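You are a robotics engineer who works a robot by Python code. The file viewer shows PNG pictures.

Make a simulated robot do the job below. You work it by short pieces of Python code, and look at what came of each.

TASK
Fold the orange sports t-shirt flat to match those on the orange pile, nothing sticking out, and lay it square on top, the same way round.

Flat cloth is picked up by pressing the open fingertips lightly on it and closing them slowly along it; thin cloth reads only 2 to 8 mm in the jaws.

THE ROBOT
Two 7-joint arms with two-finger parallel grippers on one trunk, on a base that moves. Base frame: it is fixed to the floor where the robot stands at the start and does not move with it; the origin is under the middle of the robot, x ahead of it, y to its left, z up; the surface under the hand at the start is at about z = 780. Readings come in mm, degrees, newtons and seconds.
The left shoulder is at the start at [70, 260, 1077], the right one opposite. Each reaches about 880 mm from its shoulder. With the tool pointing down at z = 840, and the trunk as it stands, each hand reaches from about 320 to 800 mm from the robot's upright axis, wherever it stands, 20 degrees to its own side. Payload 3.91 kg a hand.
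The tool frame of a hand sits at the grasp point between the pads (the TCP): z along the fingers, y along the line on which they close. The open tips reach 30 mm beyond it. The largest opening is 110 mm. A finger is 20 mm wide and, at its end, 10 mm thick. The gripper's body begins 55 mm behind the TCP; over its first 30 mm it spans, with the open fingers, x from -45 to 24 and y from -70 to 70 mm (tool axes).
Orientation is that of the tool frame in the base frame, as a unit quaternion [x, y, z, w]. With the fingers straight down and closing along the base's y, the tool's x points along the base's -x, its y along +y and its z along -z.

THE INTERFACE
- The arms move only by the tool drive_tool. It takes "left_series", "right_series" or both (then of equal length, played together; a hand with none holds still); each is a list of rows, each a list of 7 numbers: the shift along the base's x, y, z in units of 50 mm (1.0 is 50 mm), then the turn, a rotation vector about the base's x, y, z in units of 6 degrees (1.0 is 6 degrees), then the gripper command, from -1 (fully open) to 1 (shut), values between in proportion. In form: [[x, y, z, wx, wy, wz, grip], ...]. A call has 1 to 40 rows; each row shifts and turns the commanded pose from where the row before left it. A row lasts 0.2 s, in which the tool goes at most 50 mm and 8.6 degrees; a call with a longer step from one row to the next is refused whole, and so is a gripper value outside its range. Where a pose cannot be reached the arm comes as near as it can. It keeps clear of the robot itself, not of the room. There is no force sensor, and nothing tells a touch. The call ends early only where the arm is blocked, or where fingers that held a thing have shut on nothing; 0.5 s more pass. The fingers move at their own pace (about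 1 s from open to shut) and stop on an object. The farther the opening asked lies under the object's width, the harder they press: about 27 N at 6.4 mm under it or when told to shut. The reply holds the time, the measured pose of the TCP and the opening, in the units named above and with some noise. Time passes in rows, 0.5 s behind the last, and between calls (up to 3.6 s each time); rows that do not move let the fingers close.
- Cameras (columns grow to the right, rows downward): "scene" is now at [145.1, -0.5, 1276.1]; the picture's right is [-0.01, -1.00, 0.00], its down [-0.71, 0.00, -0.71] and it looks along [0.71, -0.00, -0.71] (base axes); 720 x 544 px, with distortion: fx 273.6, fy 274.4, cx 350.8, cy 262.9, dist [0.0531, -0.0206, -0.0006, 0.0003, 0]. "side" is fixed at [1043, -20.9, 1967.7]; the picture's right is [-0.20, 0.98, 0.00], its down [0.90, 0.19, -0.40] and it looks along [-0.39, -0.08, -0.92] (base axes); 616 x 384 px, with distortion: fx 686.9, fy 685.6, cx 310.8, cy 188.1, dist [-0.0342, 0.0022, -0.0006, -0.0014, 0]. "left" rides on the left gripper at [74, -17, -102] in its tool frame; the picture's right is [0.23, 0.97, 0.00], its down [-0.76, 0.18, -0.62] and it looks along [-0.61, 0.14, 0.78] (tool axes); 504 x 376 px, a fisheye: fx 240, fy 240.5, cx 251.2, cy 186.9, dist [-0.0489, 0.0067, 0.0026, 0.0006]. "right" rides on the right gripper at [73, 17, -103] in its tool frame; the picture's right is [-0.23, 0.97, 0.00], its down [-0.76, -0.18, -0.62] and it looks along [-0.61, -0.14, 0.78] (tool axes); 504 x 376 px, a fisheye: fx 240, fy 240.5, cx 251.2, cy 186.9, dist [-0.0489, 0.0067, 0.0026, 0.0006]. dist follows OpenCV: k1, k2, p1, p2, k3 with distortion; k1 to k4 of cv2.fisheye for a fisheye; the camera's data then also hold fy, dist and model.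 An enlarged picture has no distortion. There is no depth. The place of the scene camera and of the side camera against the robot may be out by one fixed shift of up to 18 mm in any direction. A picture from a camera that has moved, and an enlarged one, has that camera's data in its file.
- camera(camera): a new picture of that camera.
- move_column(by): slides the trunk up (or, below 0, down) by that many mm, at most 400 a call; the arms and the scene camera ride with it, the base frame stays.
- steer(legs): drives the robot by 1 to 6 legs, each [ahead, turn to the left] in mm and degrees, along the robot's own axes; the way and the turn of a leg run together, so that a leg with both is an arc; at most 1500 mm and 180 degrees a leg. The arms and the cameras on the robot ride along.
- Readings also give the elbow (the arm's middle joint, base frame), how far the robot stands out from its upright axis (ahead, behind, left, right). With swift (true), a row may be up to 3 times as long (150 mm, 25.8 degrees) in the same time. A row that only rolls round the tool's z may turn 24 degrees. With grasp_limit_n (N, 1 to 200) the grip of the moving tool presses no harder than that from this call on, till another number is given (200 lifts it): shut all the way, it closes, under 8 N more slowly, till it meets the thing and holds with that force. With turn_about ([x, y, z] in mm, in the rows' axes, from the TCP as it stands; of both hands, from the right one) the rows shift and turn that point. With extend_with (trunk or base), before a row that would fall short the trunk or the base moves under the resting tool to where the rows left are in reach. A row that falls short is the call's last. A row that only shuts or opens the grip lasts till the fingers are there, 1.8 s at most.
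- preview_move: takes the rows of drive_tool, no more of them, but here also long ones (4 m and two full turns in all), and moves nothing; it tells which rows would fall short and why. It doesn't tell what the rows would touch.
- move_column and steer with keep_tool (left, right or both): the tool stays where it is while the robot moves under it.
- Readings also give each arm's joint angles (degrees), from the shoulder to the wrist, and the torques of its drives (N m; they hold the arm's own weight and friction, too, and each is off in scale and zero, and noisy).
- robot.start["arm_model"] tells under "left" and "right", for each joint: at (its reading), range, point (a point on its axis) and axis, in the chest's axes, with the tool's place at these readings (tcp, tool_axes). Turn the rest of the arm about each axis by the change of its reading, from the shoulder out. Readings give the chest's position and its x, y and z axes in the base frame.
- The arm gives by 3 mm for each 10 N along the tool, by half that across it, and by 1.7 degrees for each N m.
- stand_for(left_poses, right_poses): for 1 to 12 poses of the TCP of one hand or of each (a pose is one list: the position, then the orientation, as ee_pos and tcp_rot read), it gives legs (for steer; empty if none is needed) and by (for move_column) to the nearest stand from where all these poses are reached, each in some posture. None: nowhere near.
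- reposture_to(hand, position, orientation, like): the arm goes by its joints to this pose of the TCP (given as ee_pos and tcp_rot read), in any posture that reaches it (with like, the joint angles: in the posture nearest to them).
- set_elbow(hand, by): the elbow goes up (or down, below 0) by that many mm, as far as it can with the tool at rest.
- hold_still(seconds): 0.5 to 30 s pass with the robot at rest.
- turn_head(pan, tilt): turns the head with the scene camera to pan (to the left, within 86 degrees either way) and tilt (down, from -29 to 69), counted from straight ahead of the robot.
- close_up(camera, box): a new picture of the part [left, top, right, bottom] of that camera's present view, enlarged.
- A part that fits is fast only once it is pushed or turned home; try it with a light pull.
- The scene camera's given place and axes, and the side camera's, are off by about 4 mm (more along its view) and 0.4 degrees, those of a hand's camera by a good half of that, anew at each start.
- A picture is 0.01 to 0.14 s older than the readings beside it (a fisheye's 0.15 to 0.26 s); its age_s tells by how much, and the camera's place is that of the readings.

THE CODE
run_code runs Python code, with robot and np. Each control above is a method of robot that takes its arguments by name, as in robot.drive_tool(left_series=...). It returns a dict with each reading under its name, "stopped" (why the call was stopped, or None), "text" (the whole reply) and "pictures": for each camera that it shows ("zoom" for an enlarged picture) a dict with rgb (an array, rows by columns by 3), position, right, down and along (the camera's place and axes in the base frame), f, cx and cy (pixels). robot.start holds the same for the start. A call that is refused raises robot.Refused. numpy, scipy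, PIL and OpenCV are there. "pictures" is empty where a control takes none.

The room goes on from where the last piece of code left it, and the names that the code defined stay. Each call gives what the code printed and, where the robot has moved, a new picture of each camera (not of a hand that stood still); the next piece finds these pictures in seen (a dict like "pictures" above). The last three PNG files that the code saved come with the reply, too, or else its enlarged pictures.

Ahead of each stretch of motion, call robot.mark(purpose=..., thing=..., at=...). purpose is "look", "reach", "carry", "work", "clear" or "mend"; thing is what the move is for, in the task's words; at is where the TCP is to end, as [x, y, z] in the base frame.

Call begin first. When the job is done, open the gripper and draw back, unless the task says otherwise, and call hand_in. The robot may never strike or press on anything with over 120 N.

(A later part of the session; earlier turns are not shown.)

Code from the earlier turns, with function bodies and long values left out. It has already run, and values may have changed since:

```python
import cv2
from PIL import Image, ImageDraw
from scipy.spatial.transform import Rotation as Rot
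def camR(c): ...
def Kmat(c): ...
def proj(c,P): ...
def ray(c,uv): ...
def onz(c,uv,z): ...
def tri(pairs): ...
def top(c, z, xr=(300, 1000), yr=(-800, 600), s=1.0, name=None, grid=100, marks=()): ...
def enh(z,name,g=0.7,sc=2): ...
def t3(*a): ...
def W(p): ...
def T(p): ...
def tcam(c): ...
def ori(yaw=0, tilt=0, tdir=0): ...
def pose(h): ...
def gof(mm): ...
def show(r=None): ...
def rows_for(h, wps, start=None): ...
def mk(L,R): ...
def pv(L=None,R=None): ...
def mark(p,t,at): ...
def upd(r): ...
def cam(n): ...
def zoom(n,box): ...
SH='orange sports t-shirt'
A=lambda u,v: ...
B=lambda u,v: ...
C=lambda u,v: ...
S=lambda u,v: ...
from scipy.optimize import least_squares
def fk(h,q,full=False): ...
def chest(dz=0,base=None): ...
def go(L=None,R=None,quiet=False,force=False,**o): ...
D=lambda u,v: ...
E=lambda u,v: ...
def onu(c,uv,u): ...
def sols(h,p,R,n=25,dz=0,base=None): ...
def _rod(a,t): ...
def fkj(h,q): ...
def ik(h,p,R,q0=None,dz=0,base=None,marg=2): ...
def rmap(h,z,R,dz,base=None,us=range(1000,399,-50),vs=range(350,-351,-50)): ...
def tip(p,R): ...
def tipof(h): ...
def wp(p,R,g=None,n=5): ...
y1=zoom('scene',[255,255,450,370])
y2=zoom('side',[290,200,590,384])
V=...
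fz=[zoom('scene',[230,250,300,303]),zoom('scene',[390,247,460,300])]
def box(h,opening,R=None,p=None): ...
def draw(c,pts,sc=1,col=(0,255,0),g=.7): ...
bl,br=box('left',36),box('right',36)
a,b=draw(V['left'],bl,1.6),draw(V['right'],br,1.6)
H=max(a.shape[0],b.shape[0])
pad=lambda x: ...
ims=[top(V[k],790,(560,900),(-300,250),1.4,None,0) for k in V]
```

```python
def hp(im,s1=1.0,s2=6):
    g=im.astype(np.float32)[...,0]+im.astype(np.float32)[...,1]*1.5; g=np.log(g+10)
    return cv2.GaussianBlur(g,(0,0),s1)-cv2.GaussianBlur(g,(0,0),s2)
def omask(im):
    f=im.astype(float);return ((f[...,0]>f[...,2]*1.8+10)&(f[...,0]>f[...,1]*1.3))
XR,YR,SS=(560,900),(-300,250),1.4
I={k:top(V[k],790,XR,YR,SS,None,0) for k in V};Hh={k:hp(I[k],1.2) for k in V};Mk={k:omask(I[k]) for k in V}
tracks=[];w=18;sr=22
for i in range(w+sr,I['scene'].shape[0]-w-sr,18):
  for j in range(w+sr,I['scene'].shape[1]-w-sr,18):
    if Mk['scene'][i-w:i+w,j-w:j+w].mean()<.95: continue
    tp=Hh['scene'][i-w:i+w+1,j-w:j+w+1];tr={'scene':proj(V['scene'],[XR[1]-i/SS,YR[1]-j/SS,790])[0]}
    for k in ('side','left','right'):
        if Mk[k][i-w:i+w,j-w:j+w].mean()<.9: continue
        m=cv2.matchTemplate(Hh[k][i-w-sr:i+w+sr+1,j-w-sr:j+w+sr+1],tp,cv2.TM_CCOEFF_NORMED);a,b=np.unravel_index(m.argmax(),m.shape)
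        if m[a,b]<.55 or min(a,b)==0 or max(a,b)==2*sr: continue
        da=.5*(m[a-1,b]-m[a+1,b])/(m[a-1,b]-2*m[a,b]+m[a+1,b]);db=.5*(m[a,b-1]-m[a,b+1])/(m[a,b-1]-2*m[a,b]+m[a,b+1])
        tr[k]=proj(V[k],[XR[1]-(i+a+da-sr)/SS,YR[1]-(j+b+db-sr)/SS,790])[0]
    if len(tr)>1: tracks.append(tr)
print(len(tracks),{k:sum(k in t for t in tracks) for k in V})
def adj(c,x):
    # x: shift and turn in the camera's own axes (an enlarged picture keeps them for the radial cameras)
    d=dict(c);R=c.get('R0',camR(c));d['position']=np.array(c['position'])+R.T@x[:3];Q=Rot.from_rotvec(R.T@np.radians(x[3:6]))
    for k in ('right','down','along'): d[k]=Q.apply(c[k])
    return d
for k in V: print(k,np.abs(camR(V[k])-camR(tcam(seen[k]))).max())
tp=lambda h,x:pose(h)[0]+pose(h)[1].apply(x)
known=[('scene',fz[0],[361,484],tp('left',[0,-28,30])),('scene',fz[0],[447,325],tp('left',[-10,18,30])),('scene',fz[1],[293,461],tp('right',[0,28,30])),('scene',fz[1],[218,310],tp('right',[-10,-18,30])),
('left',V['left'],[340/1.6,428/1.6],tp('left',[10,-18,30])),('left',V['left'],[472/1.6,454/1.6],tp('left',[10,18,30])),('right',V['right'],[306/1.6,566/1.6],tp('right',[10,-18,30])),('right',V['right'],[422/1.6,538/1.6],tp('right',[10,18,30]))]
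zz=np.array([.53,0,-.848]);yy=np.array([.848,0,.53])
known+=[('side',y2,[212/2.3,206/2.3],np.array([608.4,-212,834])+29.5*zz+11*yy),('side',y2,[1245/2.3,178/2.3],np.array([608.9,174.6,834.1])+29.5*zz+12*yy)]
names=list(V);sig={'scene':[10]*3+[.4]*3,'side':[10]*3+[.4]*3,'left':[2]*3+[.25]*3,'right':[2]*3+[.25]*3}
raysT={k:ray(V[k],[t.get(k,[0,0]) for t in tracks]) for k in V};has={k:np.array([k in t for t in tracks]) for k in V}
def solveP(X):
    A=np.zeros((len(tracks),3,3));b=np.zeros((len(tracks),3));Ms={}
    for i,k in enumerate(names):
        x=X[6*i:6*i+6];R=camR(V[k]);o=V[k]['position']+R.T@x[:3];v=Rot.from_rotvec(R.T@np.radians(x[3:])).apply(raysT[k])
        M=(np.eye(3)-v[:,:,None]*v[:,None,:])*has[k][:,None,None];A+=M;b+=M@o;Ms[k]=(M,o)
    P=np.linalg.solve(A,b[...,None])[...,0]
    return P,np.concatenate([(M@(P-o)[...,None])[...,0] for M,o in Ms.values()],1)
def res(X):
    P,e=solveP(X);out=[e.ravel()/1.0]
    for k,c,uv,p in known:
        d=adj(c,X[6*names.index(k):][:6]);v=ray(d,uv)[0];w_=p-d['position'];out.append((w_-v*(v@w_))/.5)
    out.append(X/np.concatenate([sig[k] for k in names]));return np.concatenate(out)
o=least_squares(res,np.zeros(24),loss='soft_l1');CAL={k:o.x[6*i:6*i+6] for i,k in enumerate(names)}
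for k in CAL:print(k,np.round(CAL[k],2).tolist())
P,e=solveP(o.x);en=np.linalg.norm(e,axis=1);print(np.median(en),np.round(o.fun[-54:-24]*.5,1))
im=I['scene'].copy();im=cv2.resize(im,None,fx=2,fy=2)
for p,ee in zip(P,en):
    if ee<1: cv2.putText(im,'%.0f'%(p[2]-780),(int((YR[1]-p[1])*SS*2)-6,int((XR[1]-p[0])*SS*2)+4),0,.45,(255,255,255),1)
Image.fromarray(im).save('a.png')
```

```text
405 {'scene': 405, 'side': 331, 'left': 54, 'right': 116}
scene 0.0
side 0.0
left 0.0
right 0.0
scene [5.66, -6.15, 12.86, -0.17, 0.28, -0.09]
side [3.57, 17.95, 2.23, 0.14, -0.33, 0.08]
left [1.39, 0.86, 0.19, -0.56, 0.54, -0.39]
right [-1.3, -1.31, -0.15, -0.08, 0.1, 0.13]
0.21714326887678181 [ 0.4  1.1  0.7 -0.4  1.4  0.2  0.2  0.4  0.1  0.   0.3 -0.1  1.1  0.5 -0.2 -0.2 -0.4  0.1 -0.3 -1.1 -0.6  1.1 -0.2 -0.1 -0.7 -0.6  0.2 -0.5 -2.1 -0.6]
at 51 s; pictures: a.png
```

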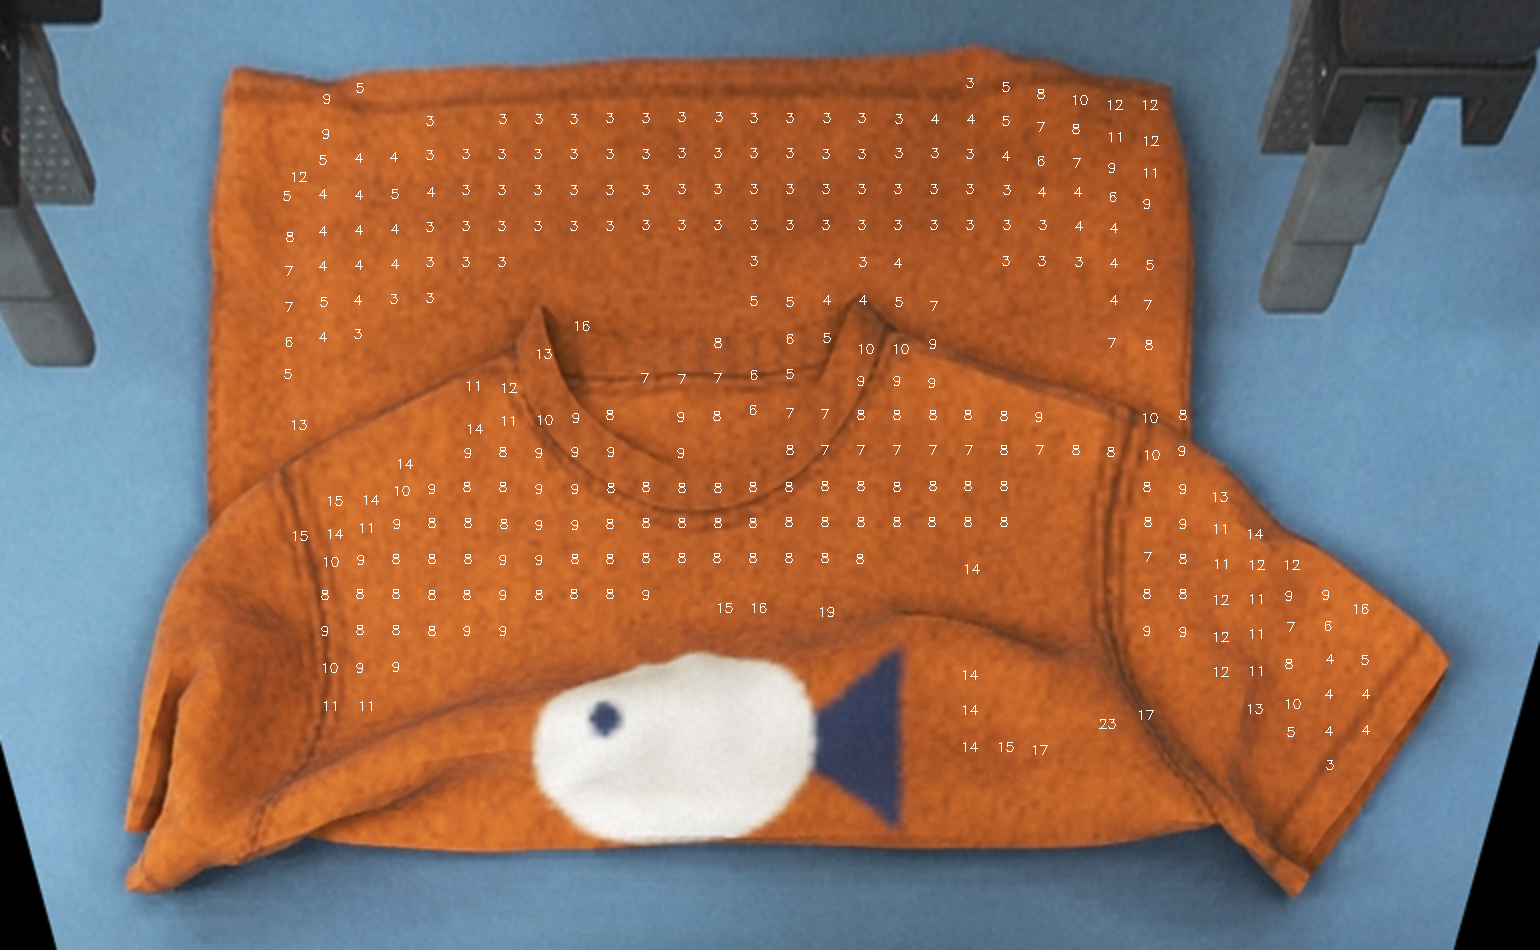

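```python
_zoom=zoom
def zoom(n,box): return adj(_zoom(n,box),CAL[n])
def cam(n): return adj(tcam(robot.camera(camera=n)['pictures'][n]),CAL[n])
def zreg(n,xr,yr,z=(780,830)):
    c=cam(n);q=proj(c,[[x,y,zz] for x in xr for y in yr for zz in z]);H,Wd=c['rgb'].shape[:2]
    b=[max(0,np.nanmin(q[:,0])),max(0,np.nanmin(q[:,1])),min(Wd,np.nanmax(q[:,0])),min(H,np.nanmax(q[:,1]))]
    return zoom(n,b)
def hmap(cs,xr,yr,zs=np.arange(778,830,1.),s=1.2,sg=7):
    best=None;C=[]
    for z in zs:
        I=[top(c,z,xr,yr,s,None,0) for c in cs];H=[hp(i,1.0,5) for i in I];M=[omask(i) for i in I]
        G=lambda a:cv2.GaussianBlur(a,(0,0),sg);sc=[]
        for k in range(1,len(cs)):
            n=G(H[0]*H[k])/np.sqrt(G(H[0]**2)*G(H[k]**2)+1e-9);n[~(M[0]&M[k])]=-1;sc.append(n)
        C.append(np.max(sc,0))
    C=np.array(C);return zs[C.argmax(0)],C.max(0)
def hshow(cs,xr,yr,name,z0=788,zs=np.arange(778,830,1.),sc=2,step=14,ref=779,thr=.5):
    Z,Q=hmap(cs,xr,yr,zs);top(cs[0],z0,xr,yr,sc,name,50);im=np.array(Image.open(name))
    for i in range(0,Z.shape[0],int(step*1.2)):
        for j in range(0,Z.shape[1],int(step*1.2)):
            if Q[i,j]>thr: cv2.putText(im,'%.0f'%(Z[i,j]-ref),(int(j/1.2*sc)-5,int(i/1.2*sc)+4),0,.38,(255,255,255),1)
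    Image.fromarray(im).save(name);return Z,Q
VC={k:adj(V[k],CAL[k]) for k in V}
Z,Q=hshow([VC['scene'],VC['side'],VC['left'],VC['right']],(560,900),(-300,250),'a.png',790,sc=2.6,step=10)
```

```text
at 51 s; pictures: a.png
```

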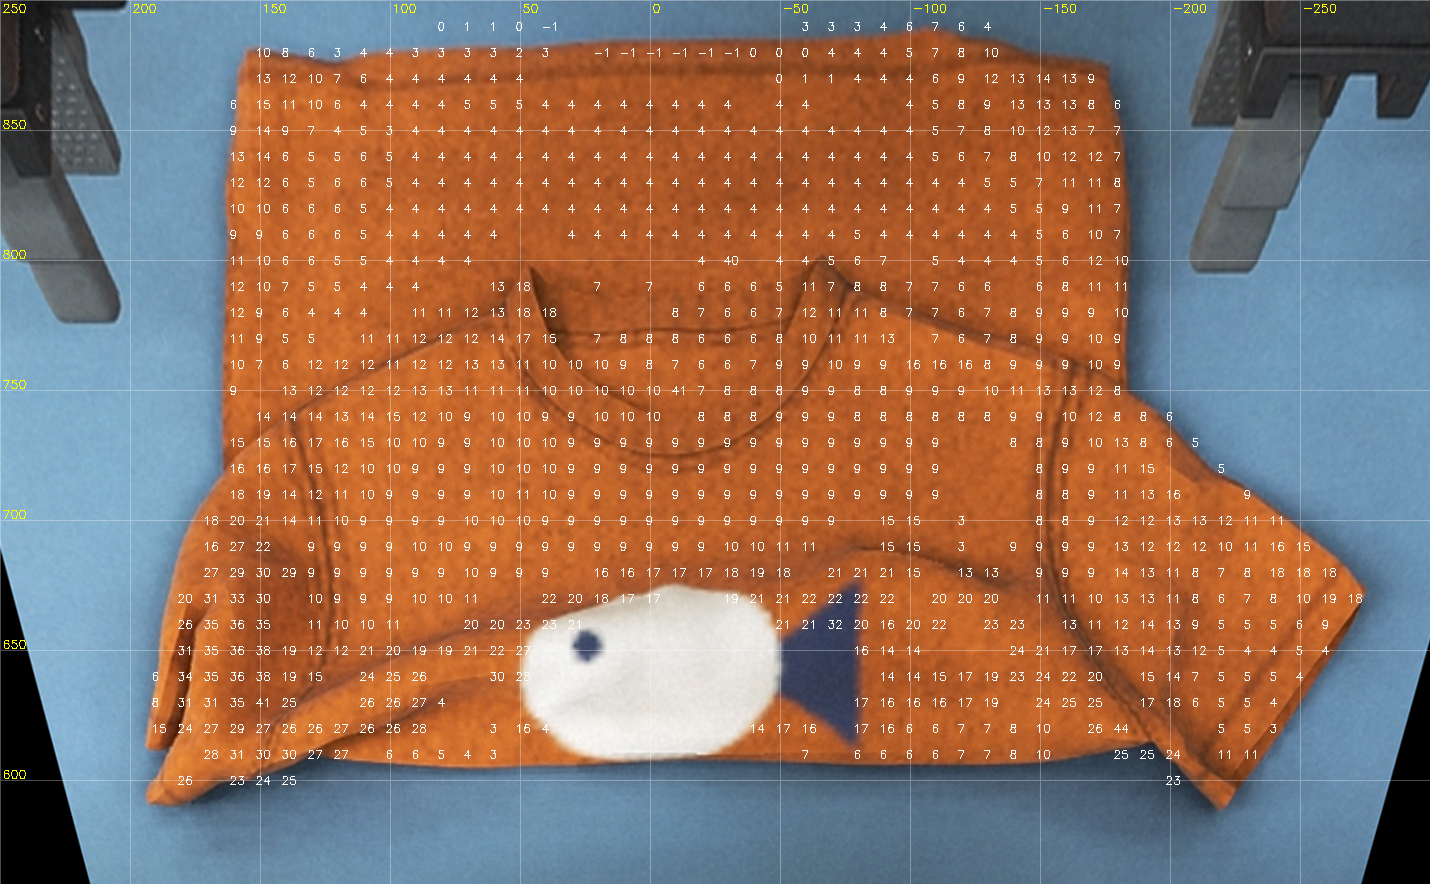

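```python
mark('reach',SH,[740,107,816])
RL,RR=ori(-63),ori(72)
r=go([wp([740,107,815],RL,gof(48),4),wp([740,107,786.5],RL,None,3),(None,None,None,1),(None,None,1,8),(None,None,1,1)],
     [wp([755,-125,815],RR,gof(48),4),wp([755,-125,785.5],RR,None,3),(None,None,None,1),(None,None,1,8),(None,None,1,1)])
mark('work',SH,[720,110,880])
r=go([wp([722,108,850],ori(-75),None,4)],[wp([732,-126,850],ori(80),None,4)])
```

```text
left [740.4 106.7 816.1] z [0.0, -0.0, -1.0] y [0.89, 0.45, -0.0] open 3.4 q [86.0, 6.1, -115.7, 62.6, -64.6, 8.3, 86.1]
right [ 755.7 -125.   815.9] z [0.0, 0.0, -1.0] y [-0.95, 0.31, -0.0] open 3.1 q [85.9, 3.1, -117.5, 56.7, -63.9, 11.3, 75.3]
t 62.6 base [138.2 -15.5] 0.0 chest z 1216.3 stopped None
left [722.  107.7 880.9] z [-0.0, -0.0, -1.0] y [0.97, 0.26, -0.0] open 3.4 q [94.6, 9.4, -115.9, 76.1, -66.5, 10.3, 82.7]
right [ 731.6 -125.7  879.6] z [-0.0, -0.0, -1.0] y [-0.98, 0.18, 0.0] open 3.1 q [94.0, 7.6, -115.9, 72.5, -67.0, 11.2, 76.8]
t 63.9 base [138.2 -15.5] 0.0 chest z 1216.2 stopped None
at 64 s; pictures: scene, right, left, side
```

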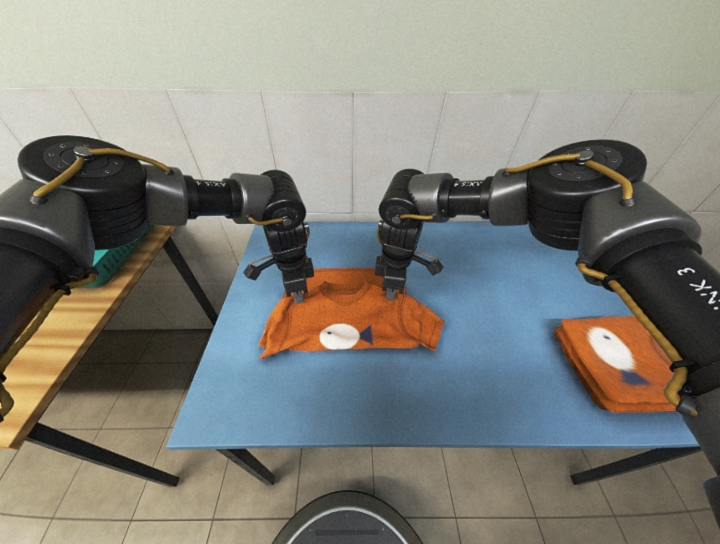

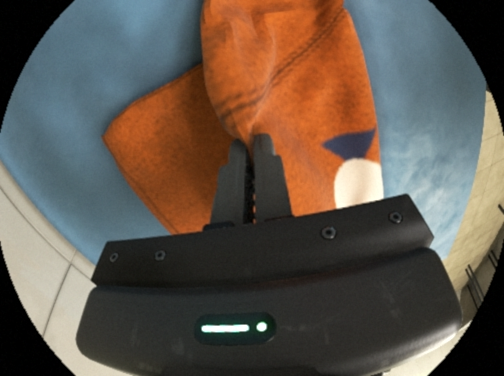

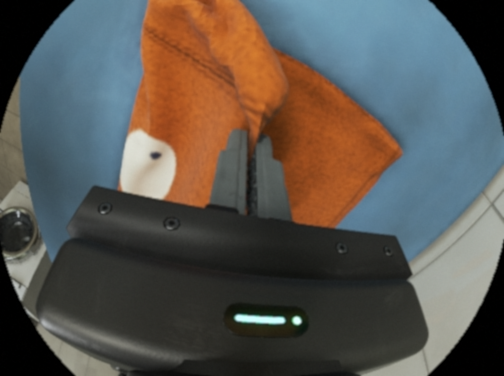

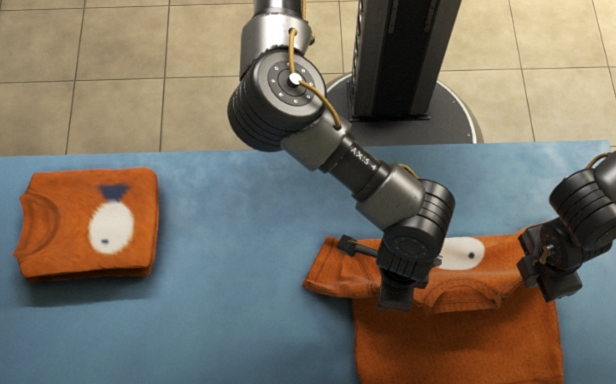

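```python
r=go([wp([695,109,920],ori(-90),None,3),wp([672,109,990],ori(-90),None,3)],[wp([700,-127,920],ori(90),None,3),wp([674,-127,990],ori(90),None,3)])
y1=zoom('scene',[230,240,470,370]);enh(y1,'a.png',.7,2)
```

```text
left [ 671.3  108.8 1019.7] z [0.01, 0.0, -1.0] y [1.0, 0.0, 0.01] open 3.4 q [112.2, 14.4, -112.9, 97.1, -70.4, 18.8, 81.6]
right [ 674.5 -127.3 1020.2] z [-0.0, 0.0, -1.0] y [-1.0, 0.0, 0.0] open 3.1 q [112.3, 13.1, -113.2, 95.6, -70.1, 20.0, 81.9]
t 66.7 base [138.2 -15.5] 0.0 chest z 1216.7 stopped None
at 67 s; pictures: scene, right, left, side, a.png
```

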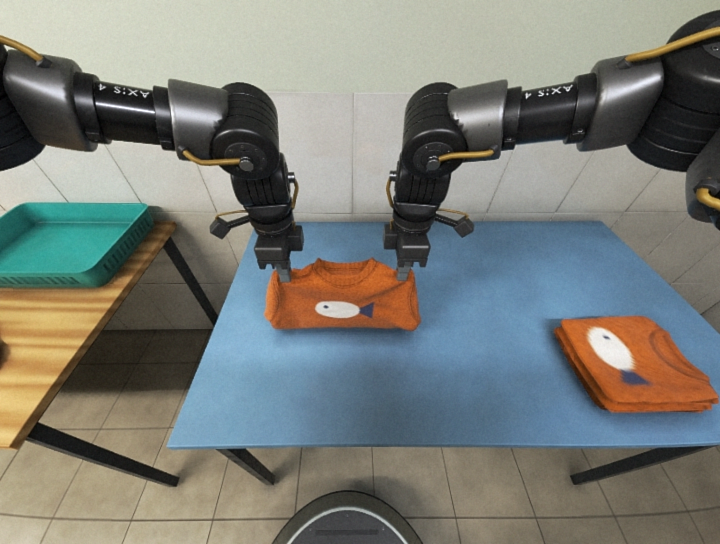

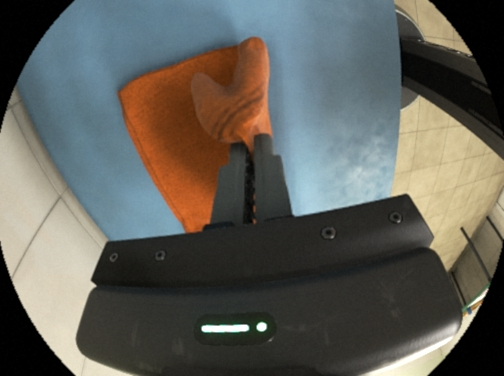

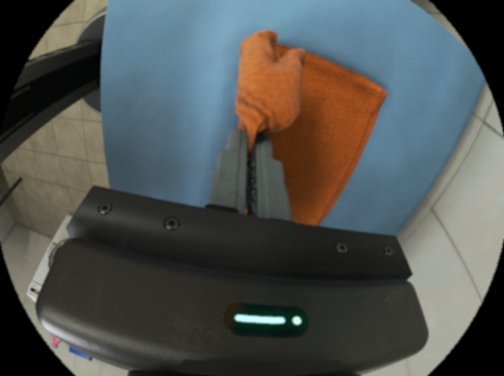

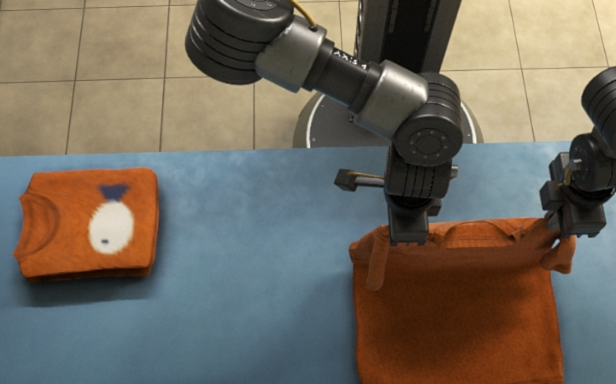

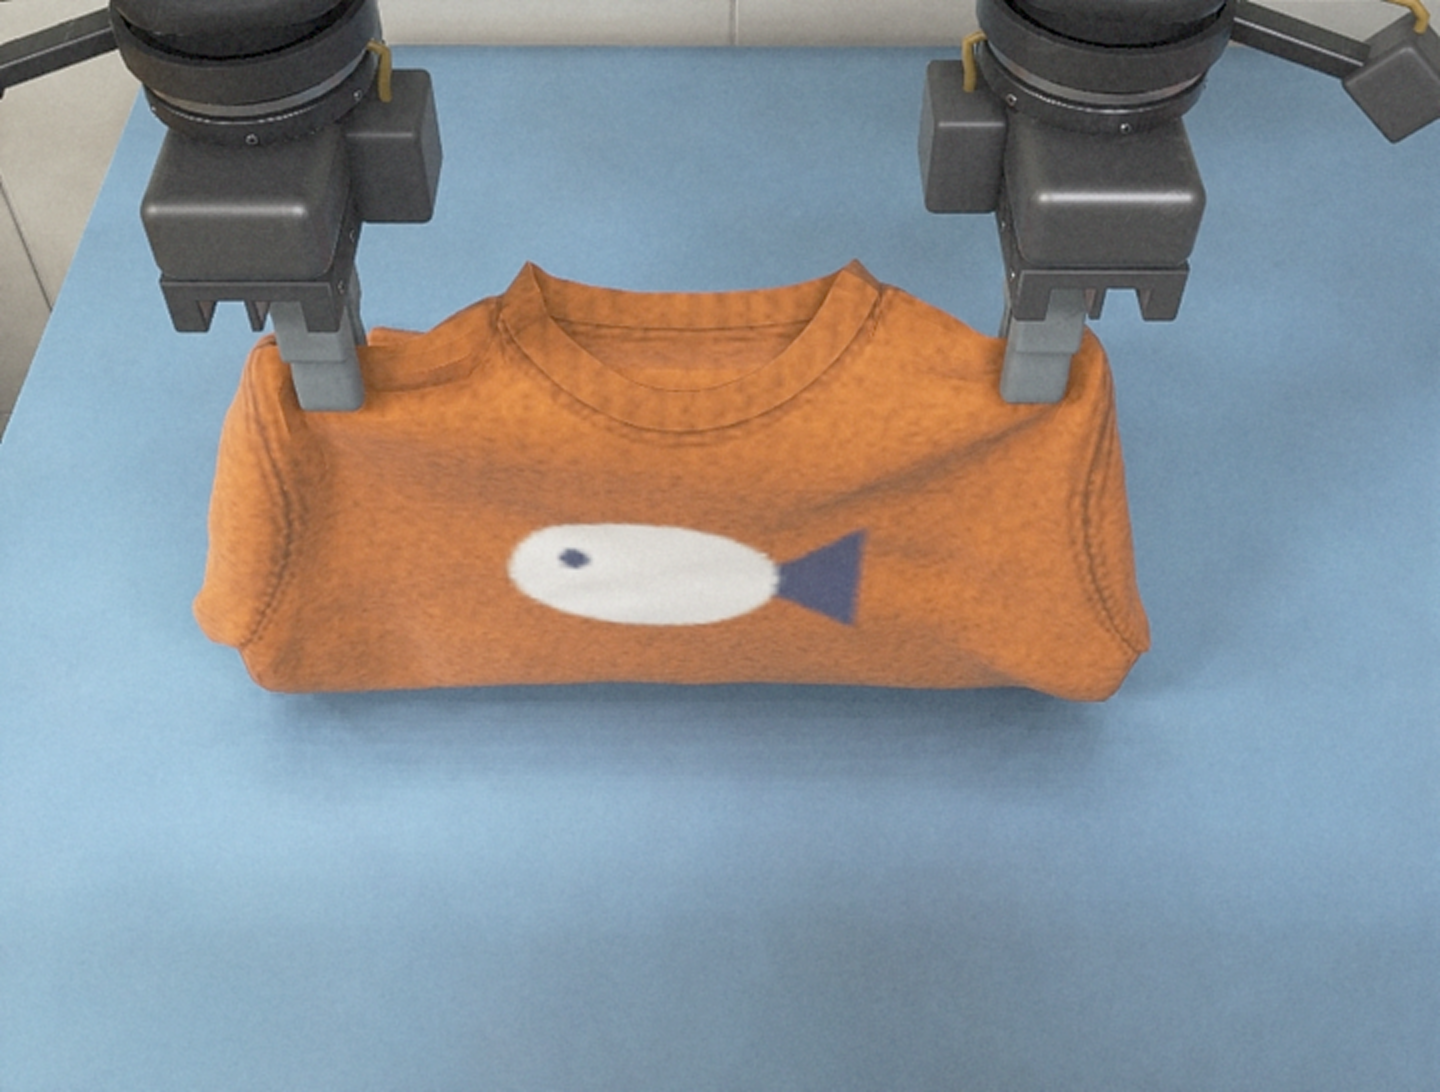

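```python
path=[(610,935,3),(545,872,3),(495,820,3),(470,793,3)]
mark('work',SH,[470,110,823])
r=go([wp([u,110,z],ori(-90),None,n) for u,z,n in path],[wp([u,-128,z],ori(90),None,n) for u,z,n in path])
y1=zreg('scene',(390,910),(-290,270));y2=zreg('side',(390,910),(-290,270))
top(y1,785,(370,920),(-310,290),2,'a.png',50);top(y2,785,(370,920),(-310,290),2,'b.png',50);
```

```text
left [470.5 110.7 822.5] z [0.0, 0.0, -1.0] y [1.0, -0.01, 0.0] open 3.4 q [87.5, 11.2, -120.4, 128.3, -66.3, -20.6, 112.8]
right [ 470.5 -128.2  823.2] z [-0.0, 0.0, -1.0] y [-1.0, 0.0, 0.0] open 3.1 q [88.1, 9.1, -120.8, 127.6, -65.4, -19.8, 114.9]
t 71.2 base [138.2 -15.5] 0.0 chest z 1215.4 stopped None
at 71 s; pictures: scene, right, left, side, a.png, b.png
```

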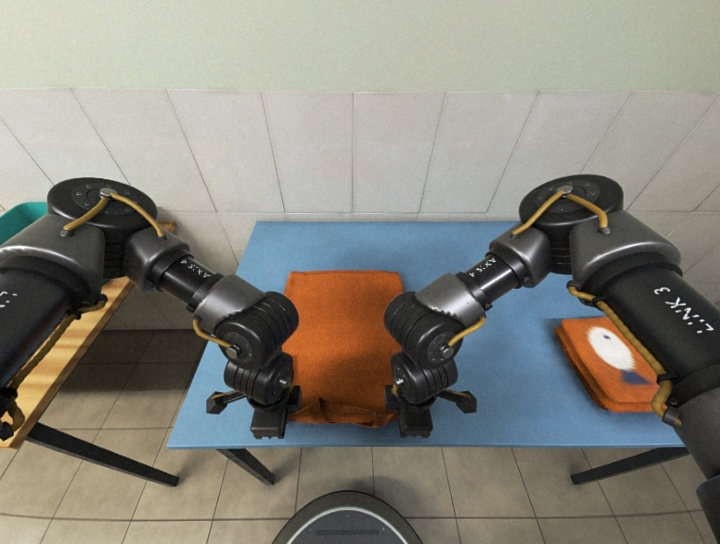

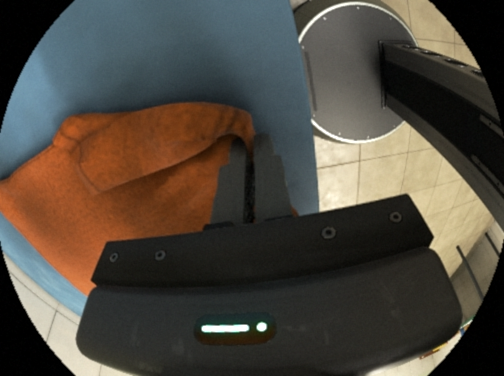

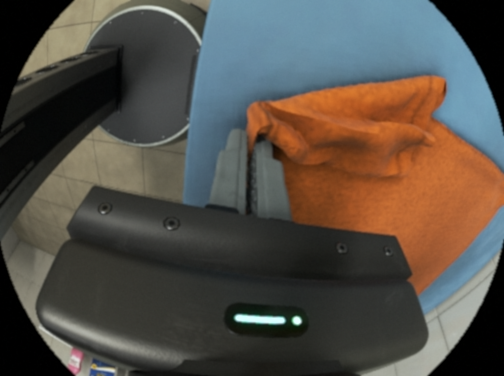

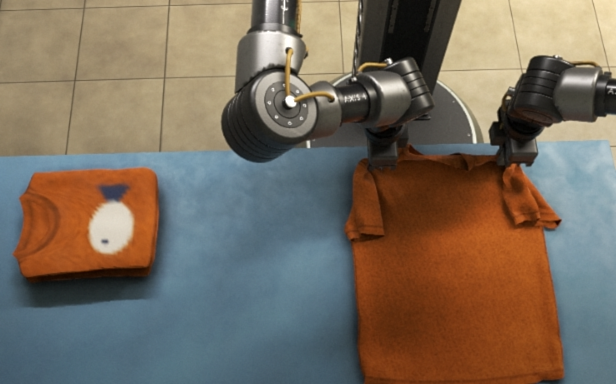

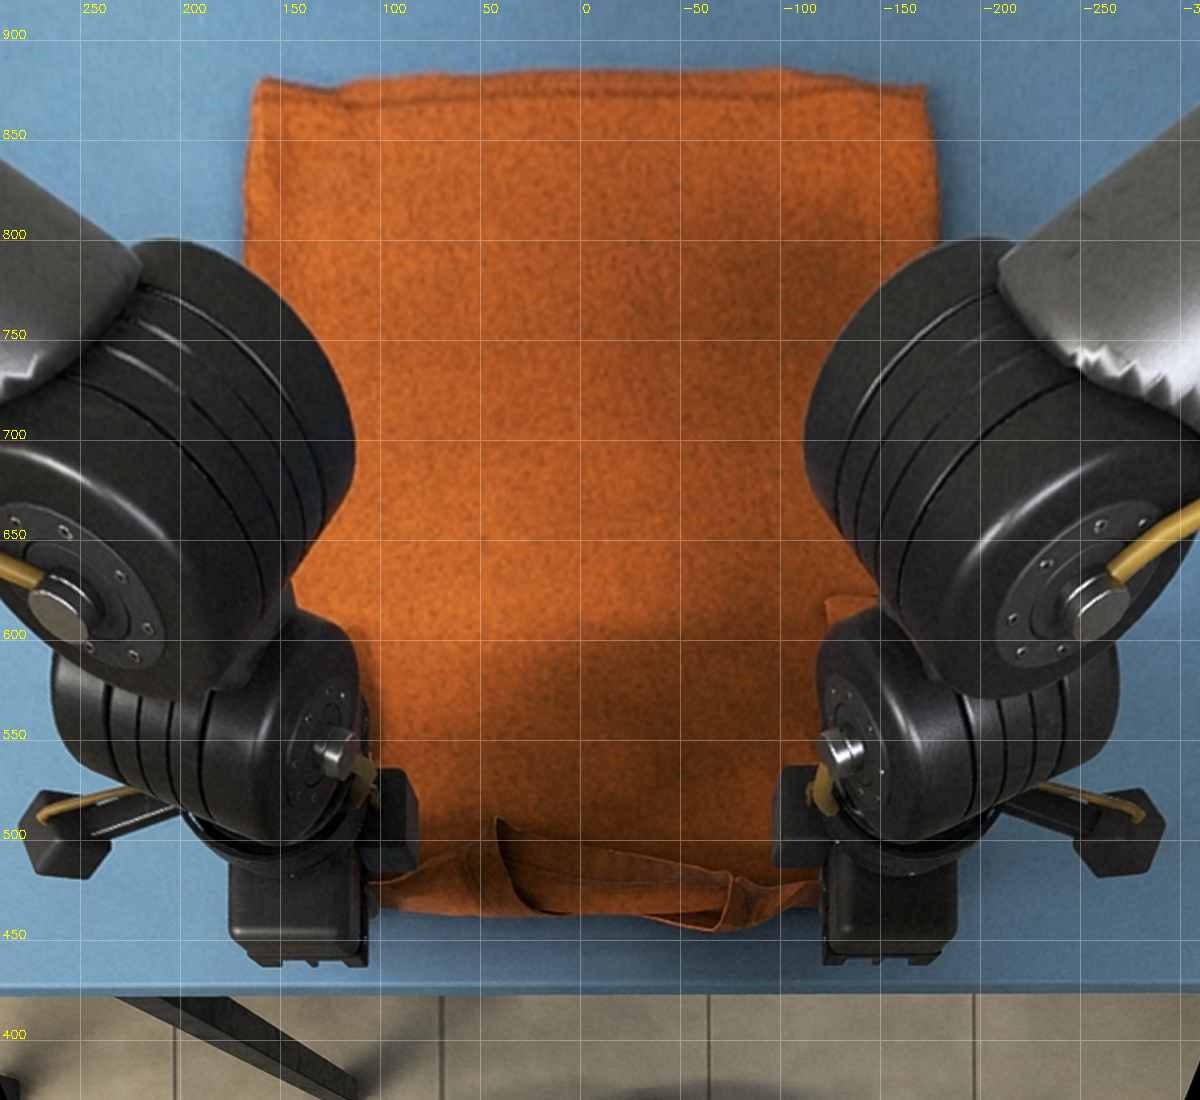

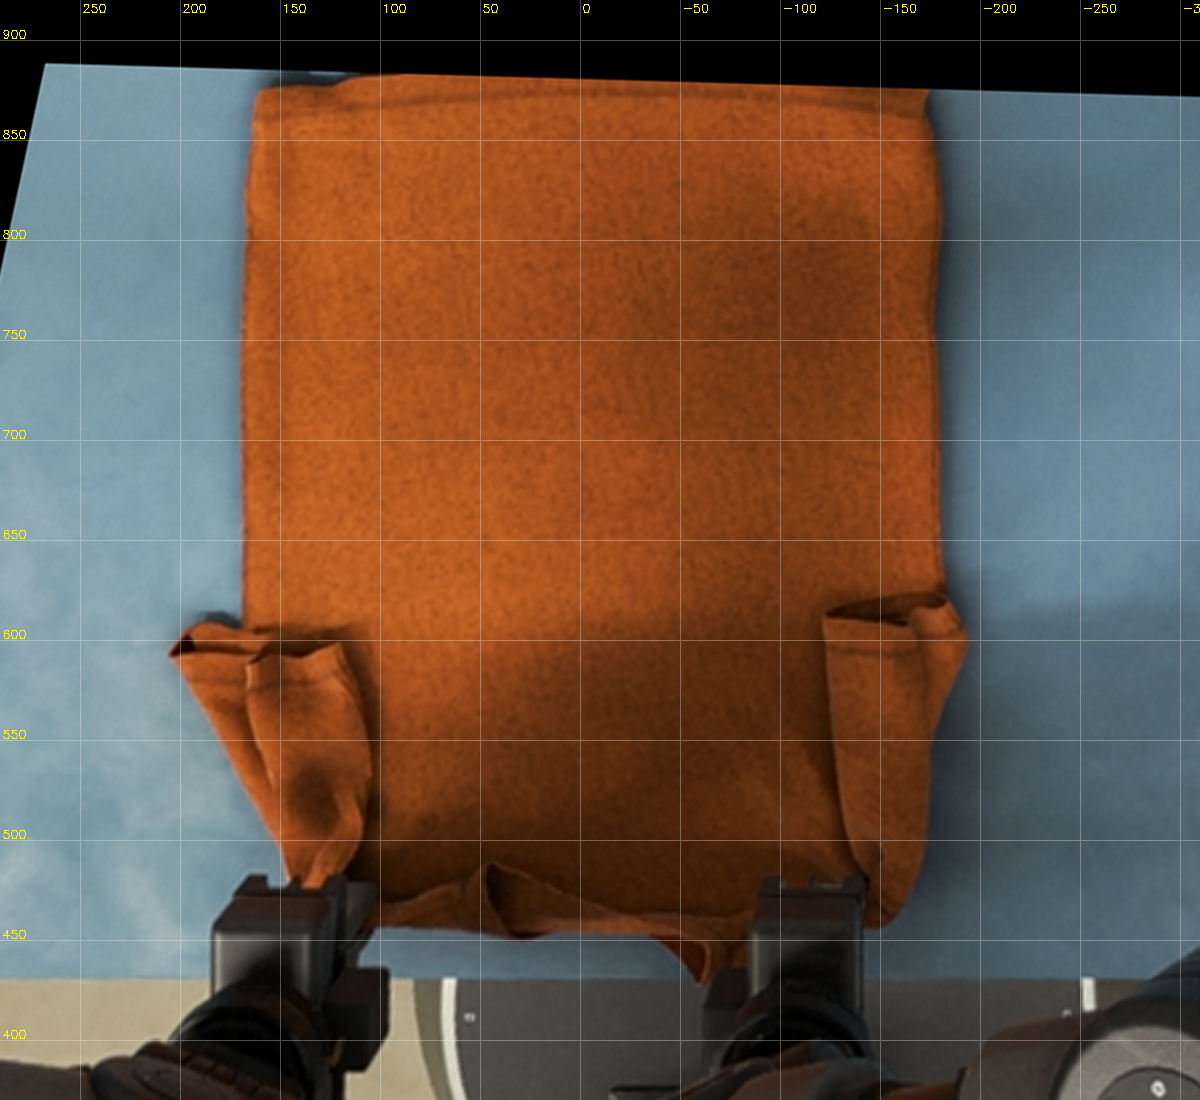

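```python
for t in (10,20,25,30):
    print(t);pv([wp([468,110,792],ori(-90,t,0),None,4),wp([462,110,794],ori(-90,t,0),gof(24),3),wp([420,110,795],ori(-90,t/3,0),None,5),wp([420,110,850],ori(-90,0,0),None,3)],
       [wp([468,-128,792],ori(90,t,0),None,4),wp([462,-128,794],ori(90,t,0),gof(24),3),wp([420,-128,795],ori(90,t/3,0),None,5),wp([420,-128,850],ori(90,0,0),None,3)])
```

```text
10
every row is in reach
20
every row is in reach
25
every row is in reach
30
left hand would fall short: row 4, 7 (row 4: joint 2, 3, 5, 7 at its end (1 is at the shoulder); short by 3.0 mm and 4.0 degrees; another posture of the arm reaches the last pose; with extend_with the robot looks for a place from which the rows are in reach)
right hand would fall short: row 4, 7 (row 4: joint 2, 5, 7 at its end (1 is at the shoulder); short by 3.0 mm and 5.0 degrees; another posture of the arm reaches the last pose; with extend_with the robot looks for a place from which the rows are in reach)
at 71 s; pictures: scene, side
```

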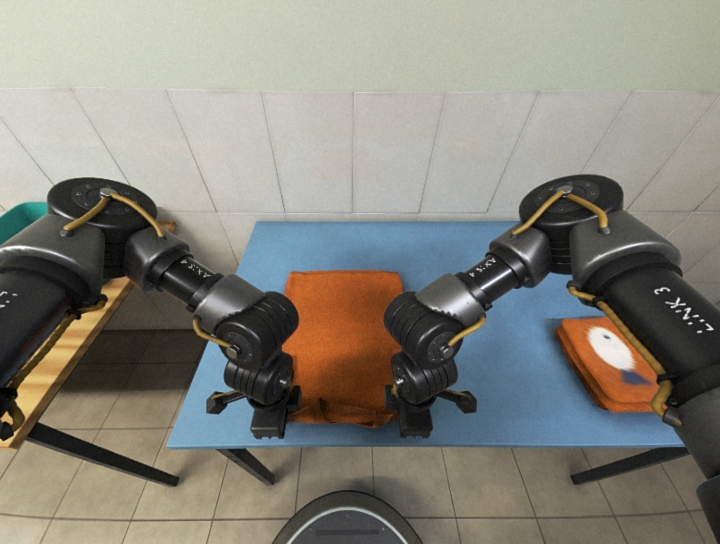

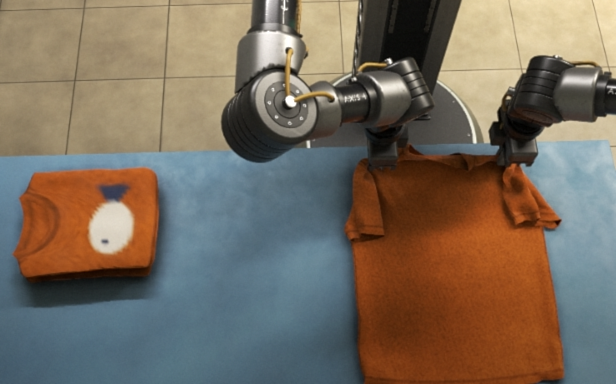

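```python
mark('clear',SH,[470,180,930])
r=go([wp([466,110,790],ori(-90,20,0),None,4),wp([460,110,790],ori(-90,20,0),gof(24),3),wp([420,110,791],ori(-90,5,0),None,5),wp([425,115,850],ori(-90,0,0),None,2),wp([500,220,910],ori(-90,0,0),gof(45),4)],
     [wp([466,-128,790],ori(90,20,0),None,4),wp([460,-128,790],ori(90,20,0),gof(24),3),wp([420,-128,791],ori(90,5,0),None,5),wp([425,-133,850],ori(90,0,0),None,2),wp([500,-240,910],ori(90,0,0),gof(45),4)])
def look(xr=(380,910),yr=(-300,280),z=786,sc=2):
    global y1,y2
    y1=zreg('scene',xr,yr);y2=zreg('side',xr,yr)
    top(y1,z,xr,yr,sc,'a.png',50);top(y2,z,xr,yr,sc,'b.png',50)
look()
```

```text
left [500.2 220.  940.1] z [-0.0, -0.0, -1.0] y [1.0, -0.0, -0.0] open 44.8 q [110.0, 32.3, -123.2, 139.7, -62.6, -4.9, 100.9]
right [ 499.8 -240.4  939.1] z [0.0, -0.0, -1.0] y [-1.0, -0.0, -0.0] open 44.8 q [108.8, 30.8, -121.5, 140.4, -64.0, -5.6, 104.0]
t 75.5 base [138.2 -15.5] 0.0 chest z 1217.5 stopped None
at 75 s; pictures: scene, right, left, side, a.png, b.png
```

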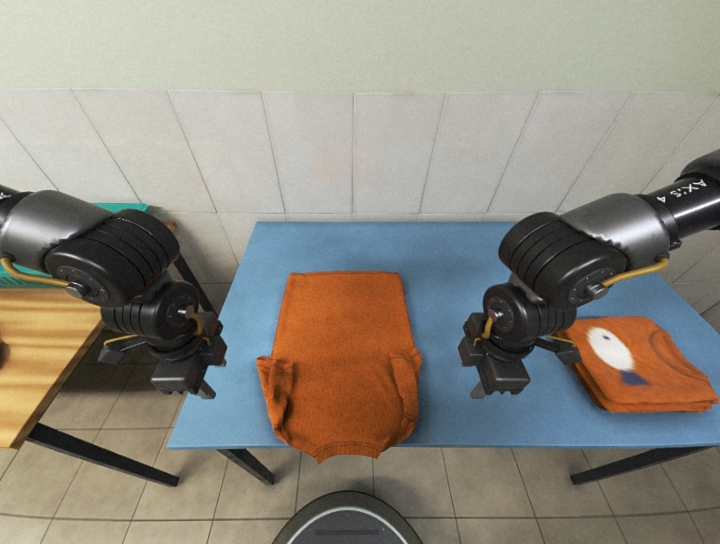

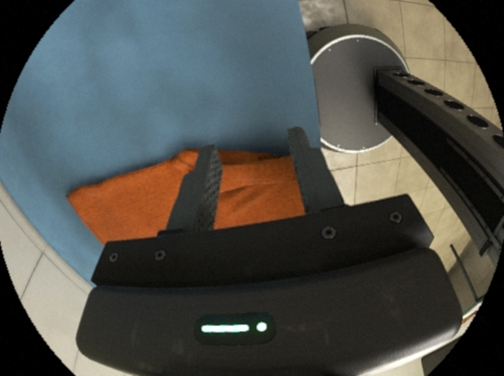

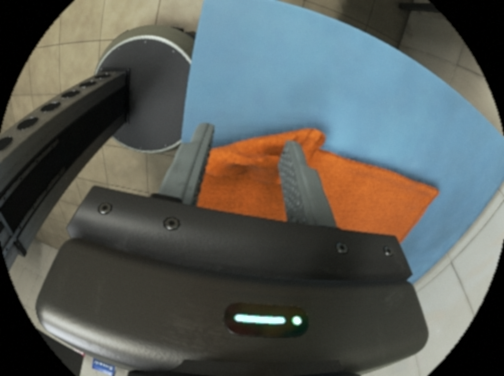

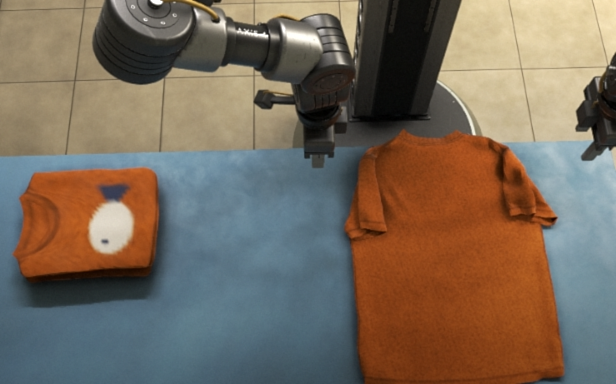

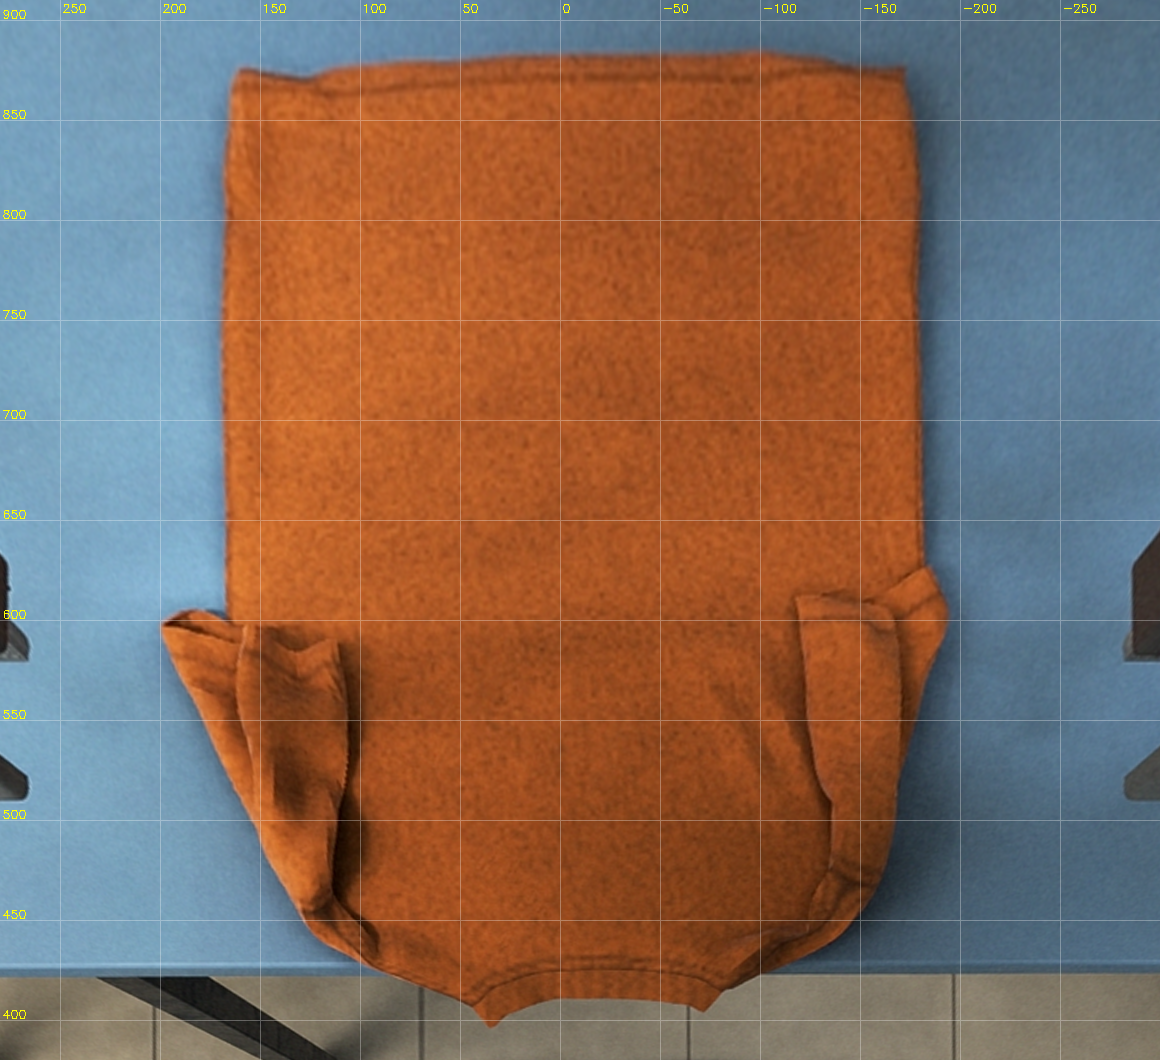

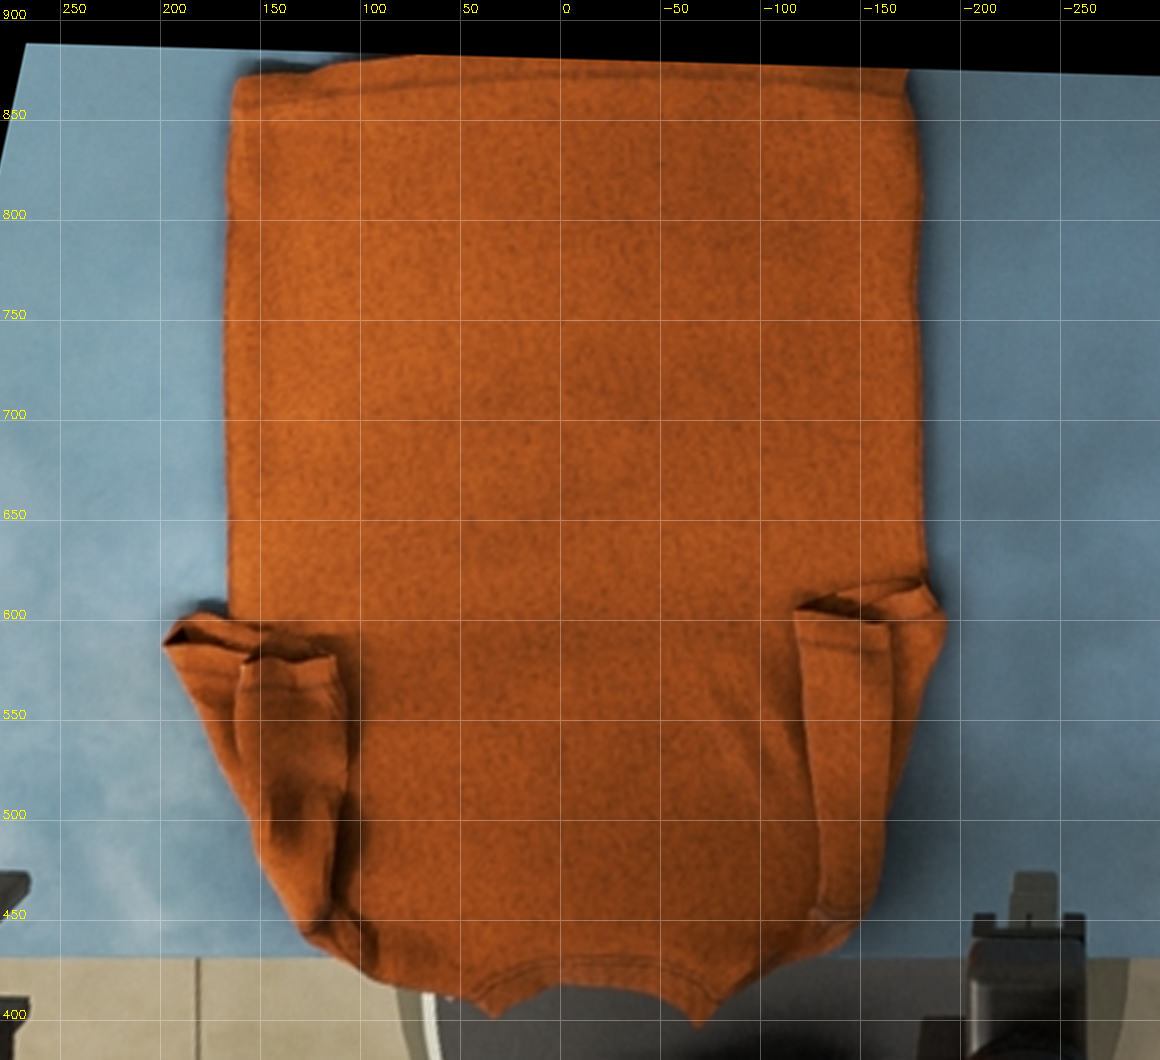

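```python
sl=[zreg('scene',(410,650),(60,230)),zreg('side',(410,650),(60,230))];sr_=[zreg('scene',(410,650),(-230,-60)),zreg('side',(410,650),(-230,-60))]
hshow(sl,(410,650),(60,230),'t1.png',800,sc=4,step=7);hshow(sr_,(410,650),(-230,-60),'t2.png',800,sc=4,step=7)
Image.fromarray(np.hstack([np.array(Image.open('t1.png')),np.array(Image.open('t2.png'))])).save('a.png')
g=lambda c,w:cv2.resize((255*(c['rgb']/255.)**.7).astype(np.uint8),(w,int(w*c['rgb'].shape[0]/c['rgb'].shape[1])),interpolation=cv2.INTER_CUBIC)
Image.fromarray(np.vstack([np.hstack([g(sl[0],800),g(sr_[0],800)]),np.hstack([g(sr_[1],800),g(sl[1],800)])])).save('b.png')
pl=[zreg('side',(440,720),(-800,-490),(780,850)),zreg('scene',(440,720),(-800,-490),(780,850))]
Z,Q=hshow(pl,(440,720),(-800,-490),'c.png',842,zs=np.arange(815,865,1.),sc=3.5,step=12)
```

```text
at 75 s; pictures: a.png, b.png, c.png
```

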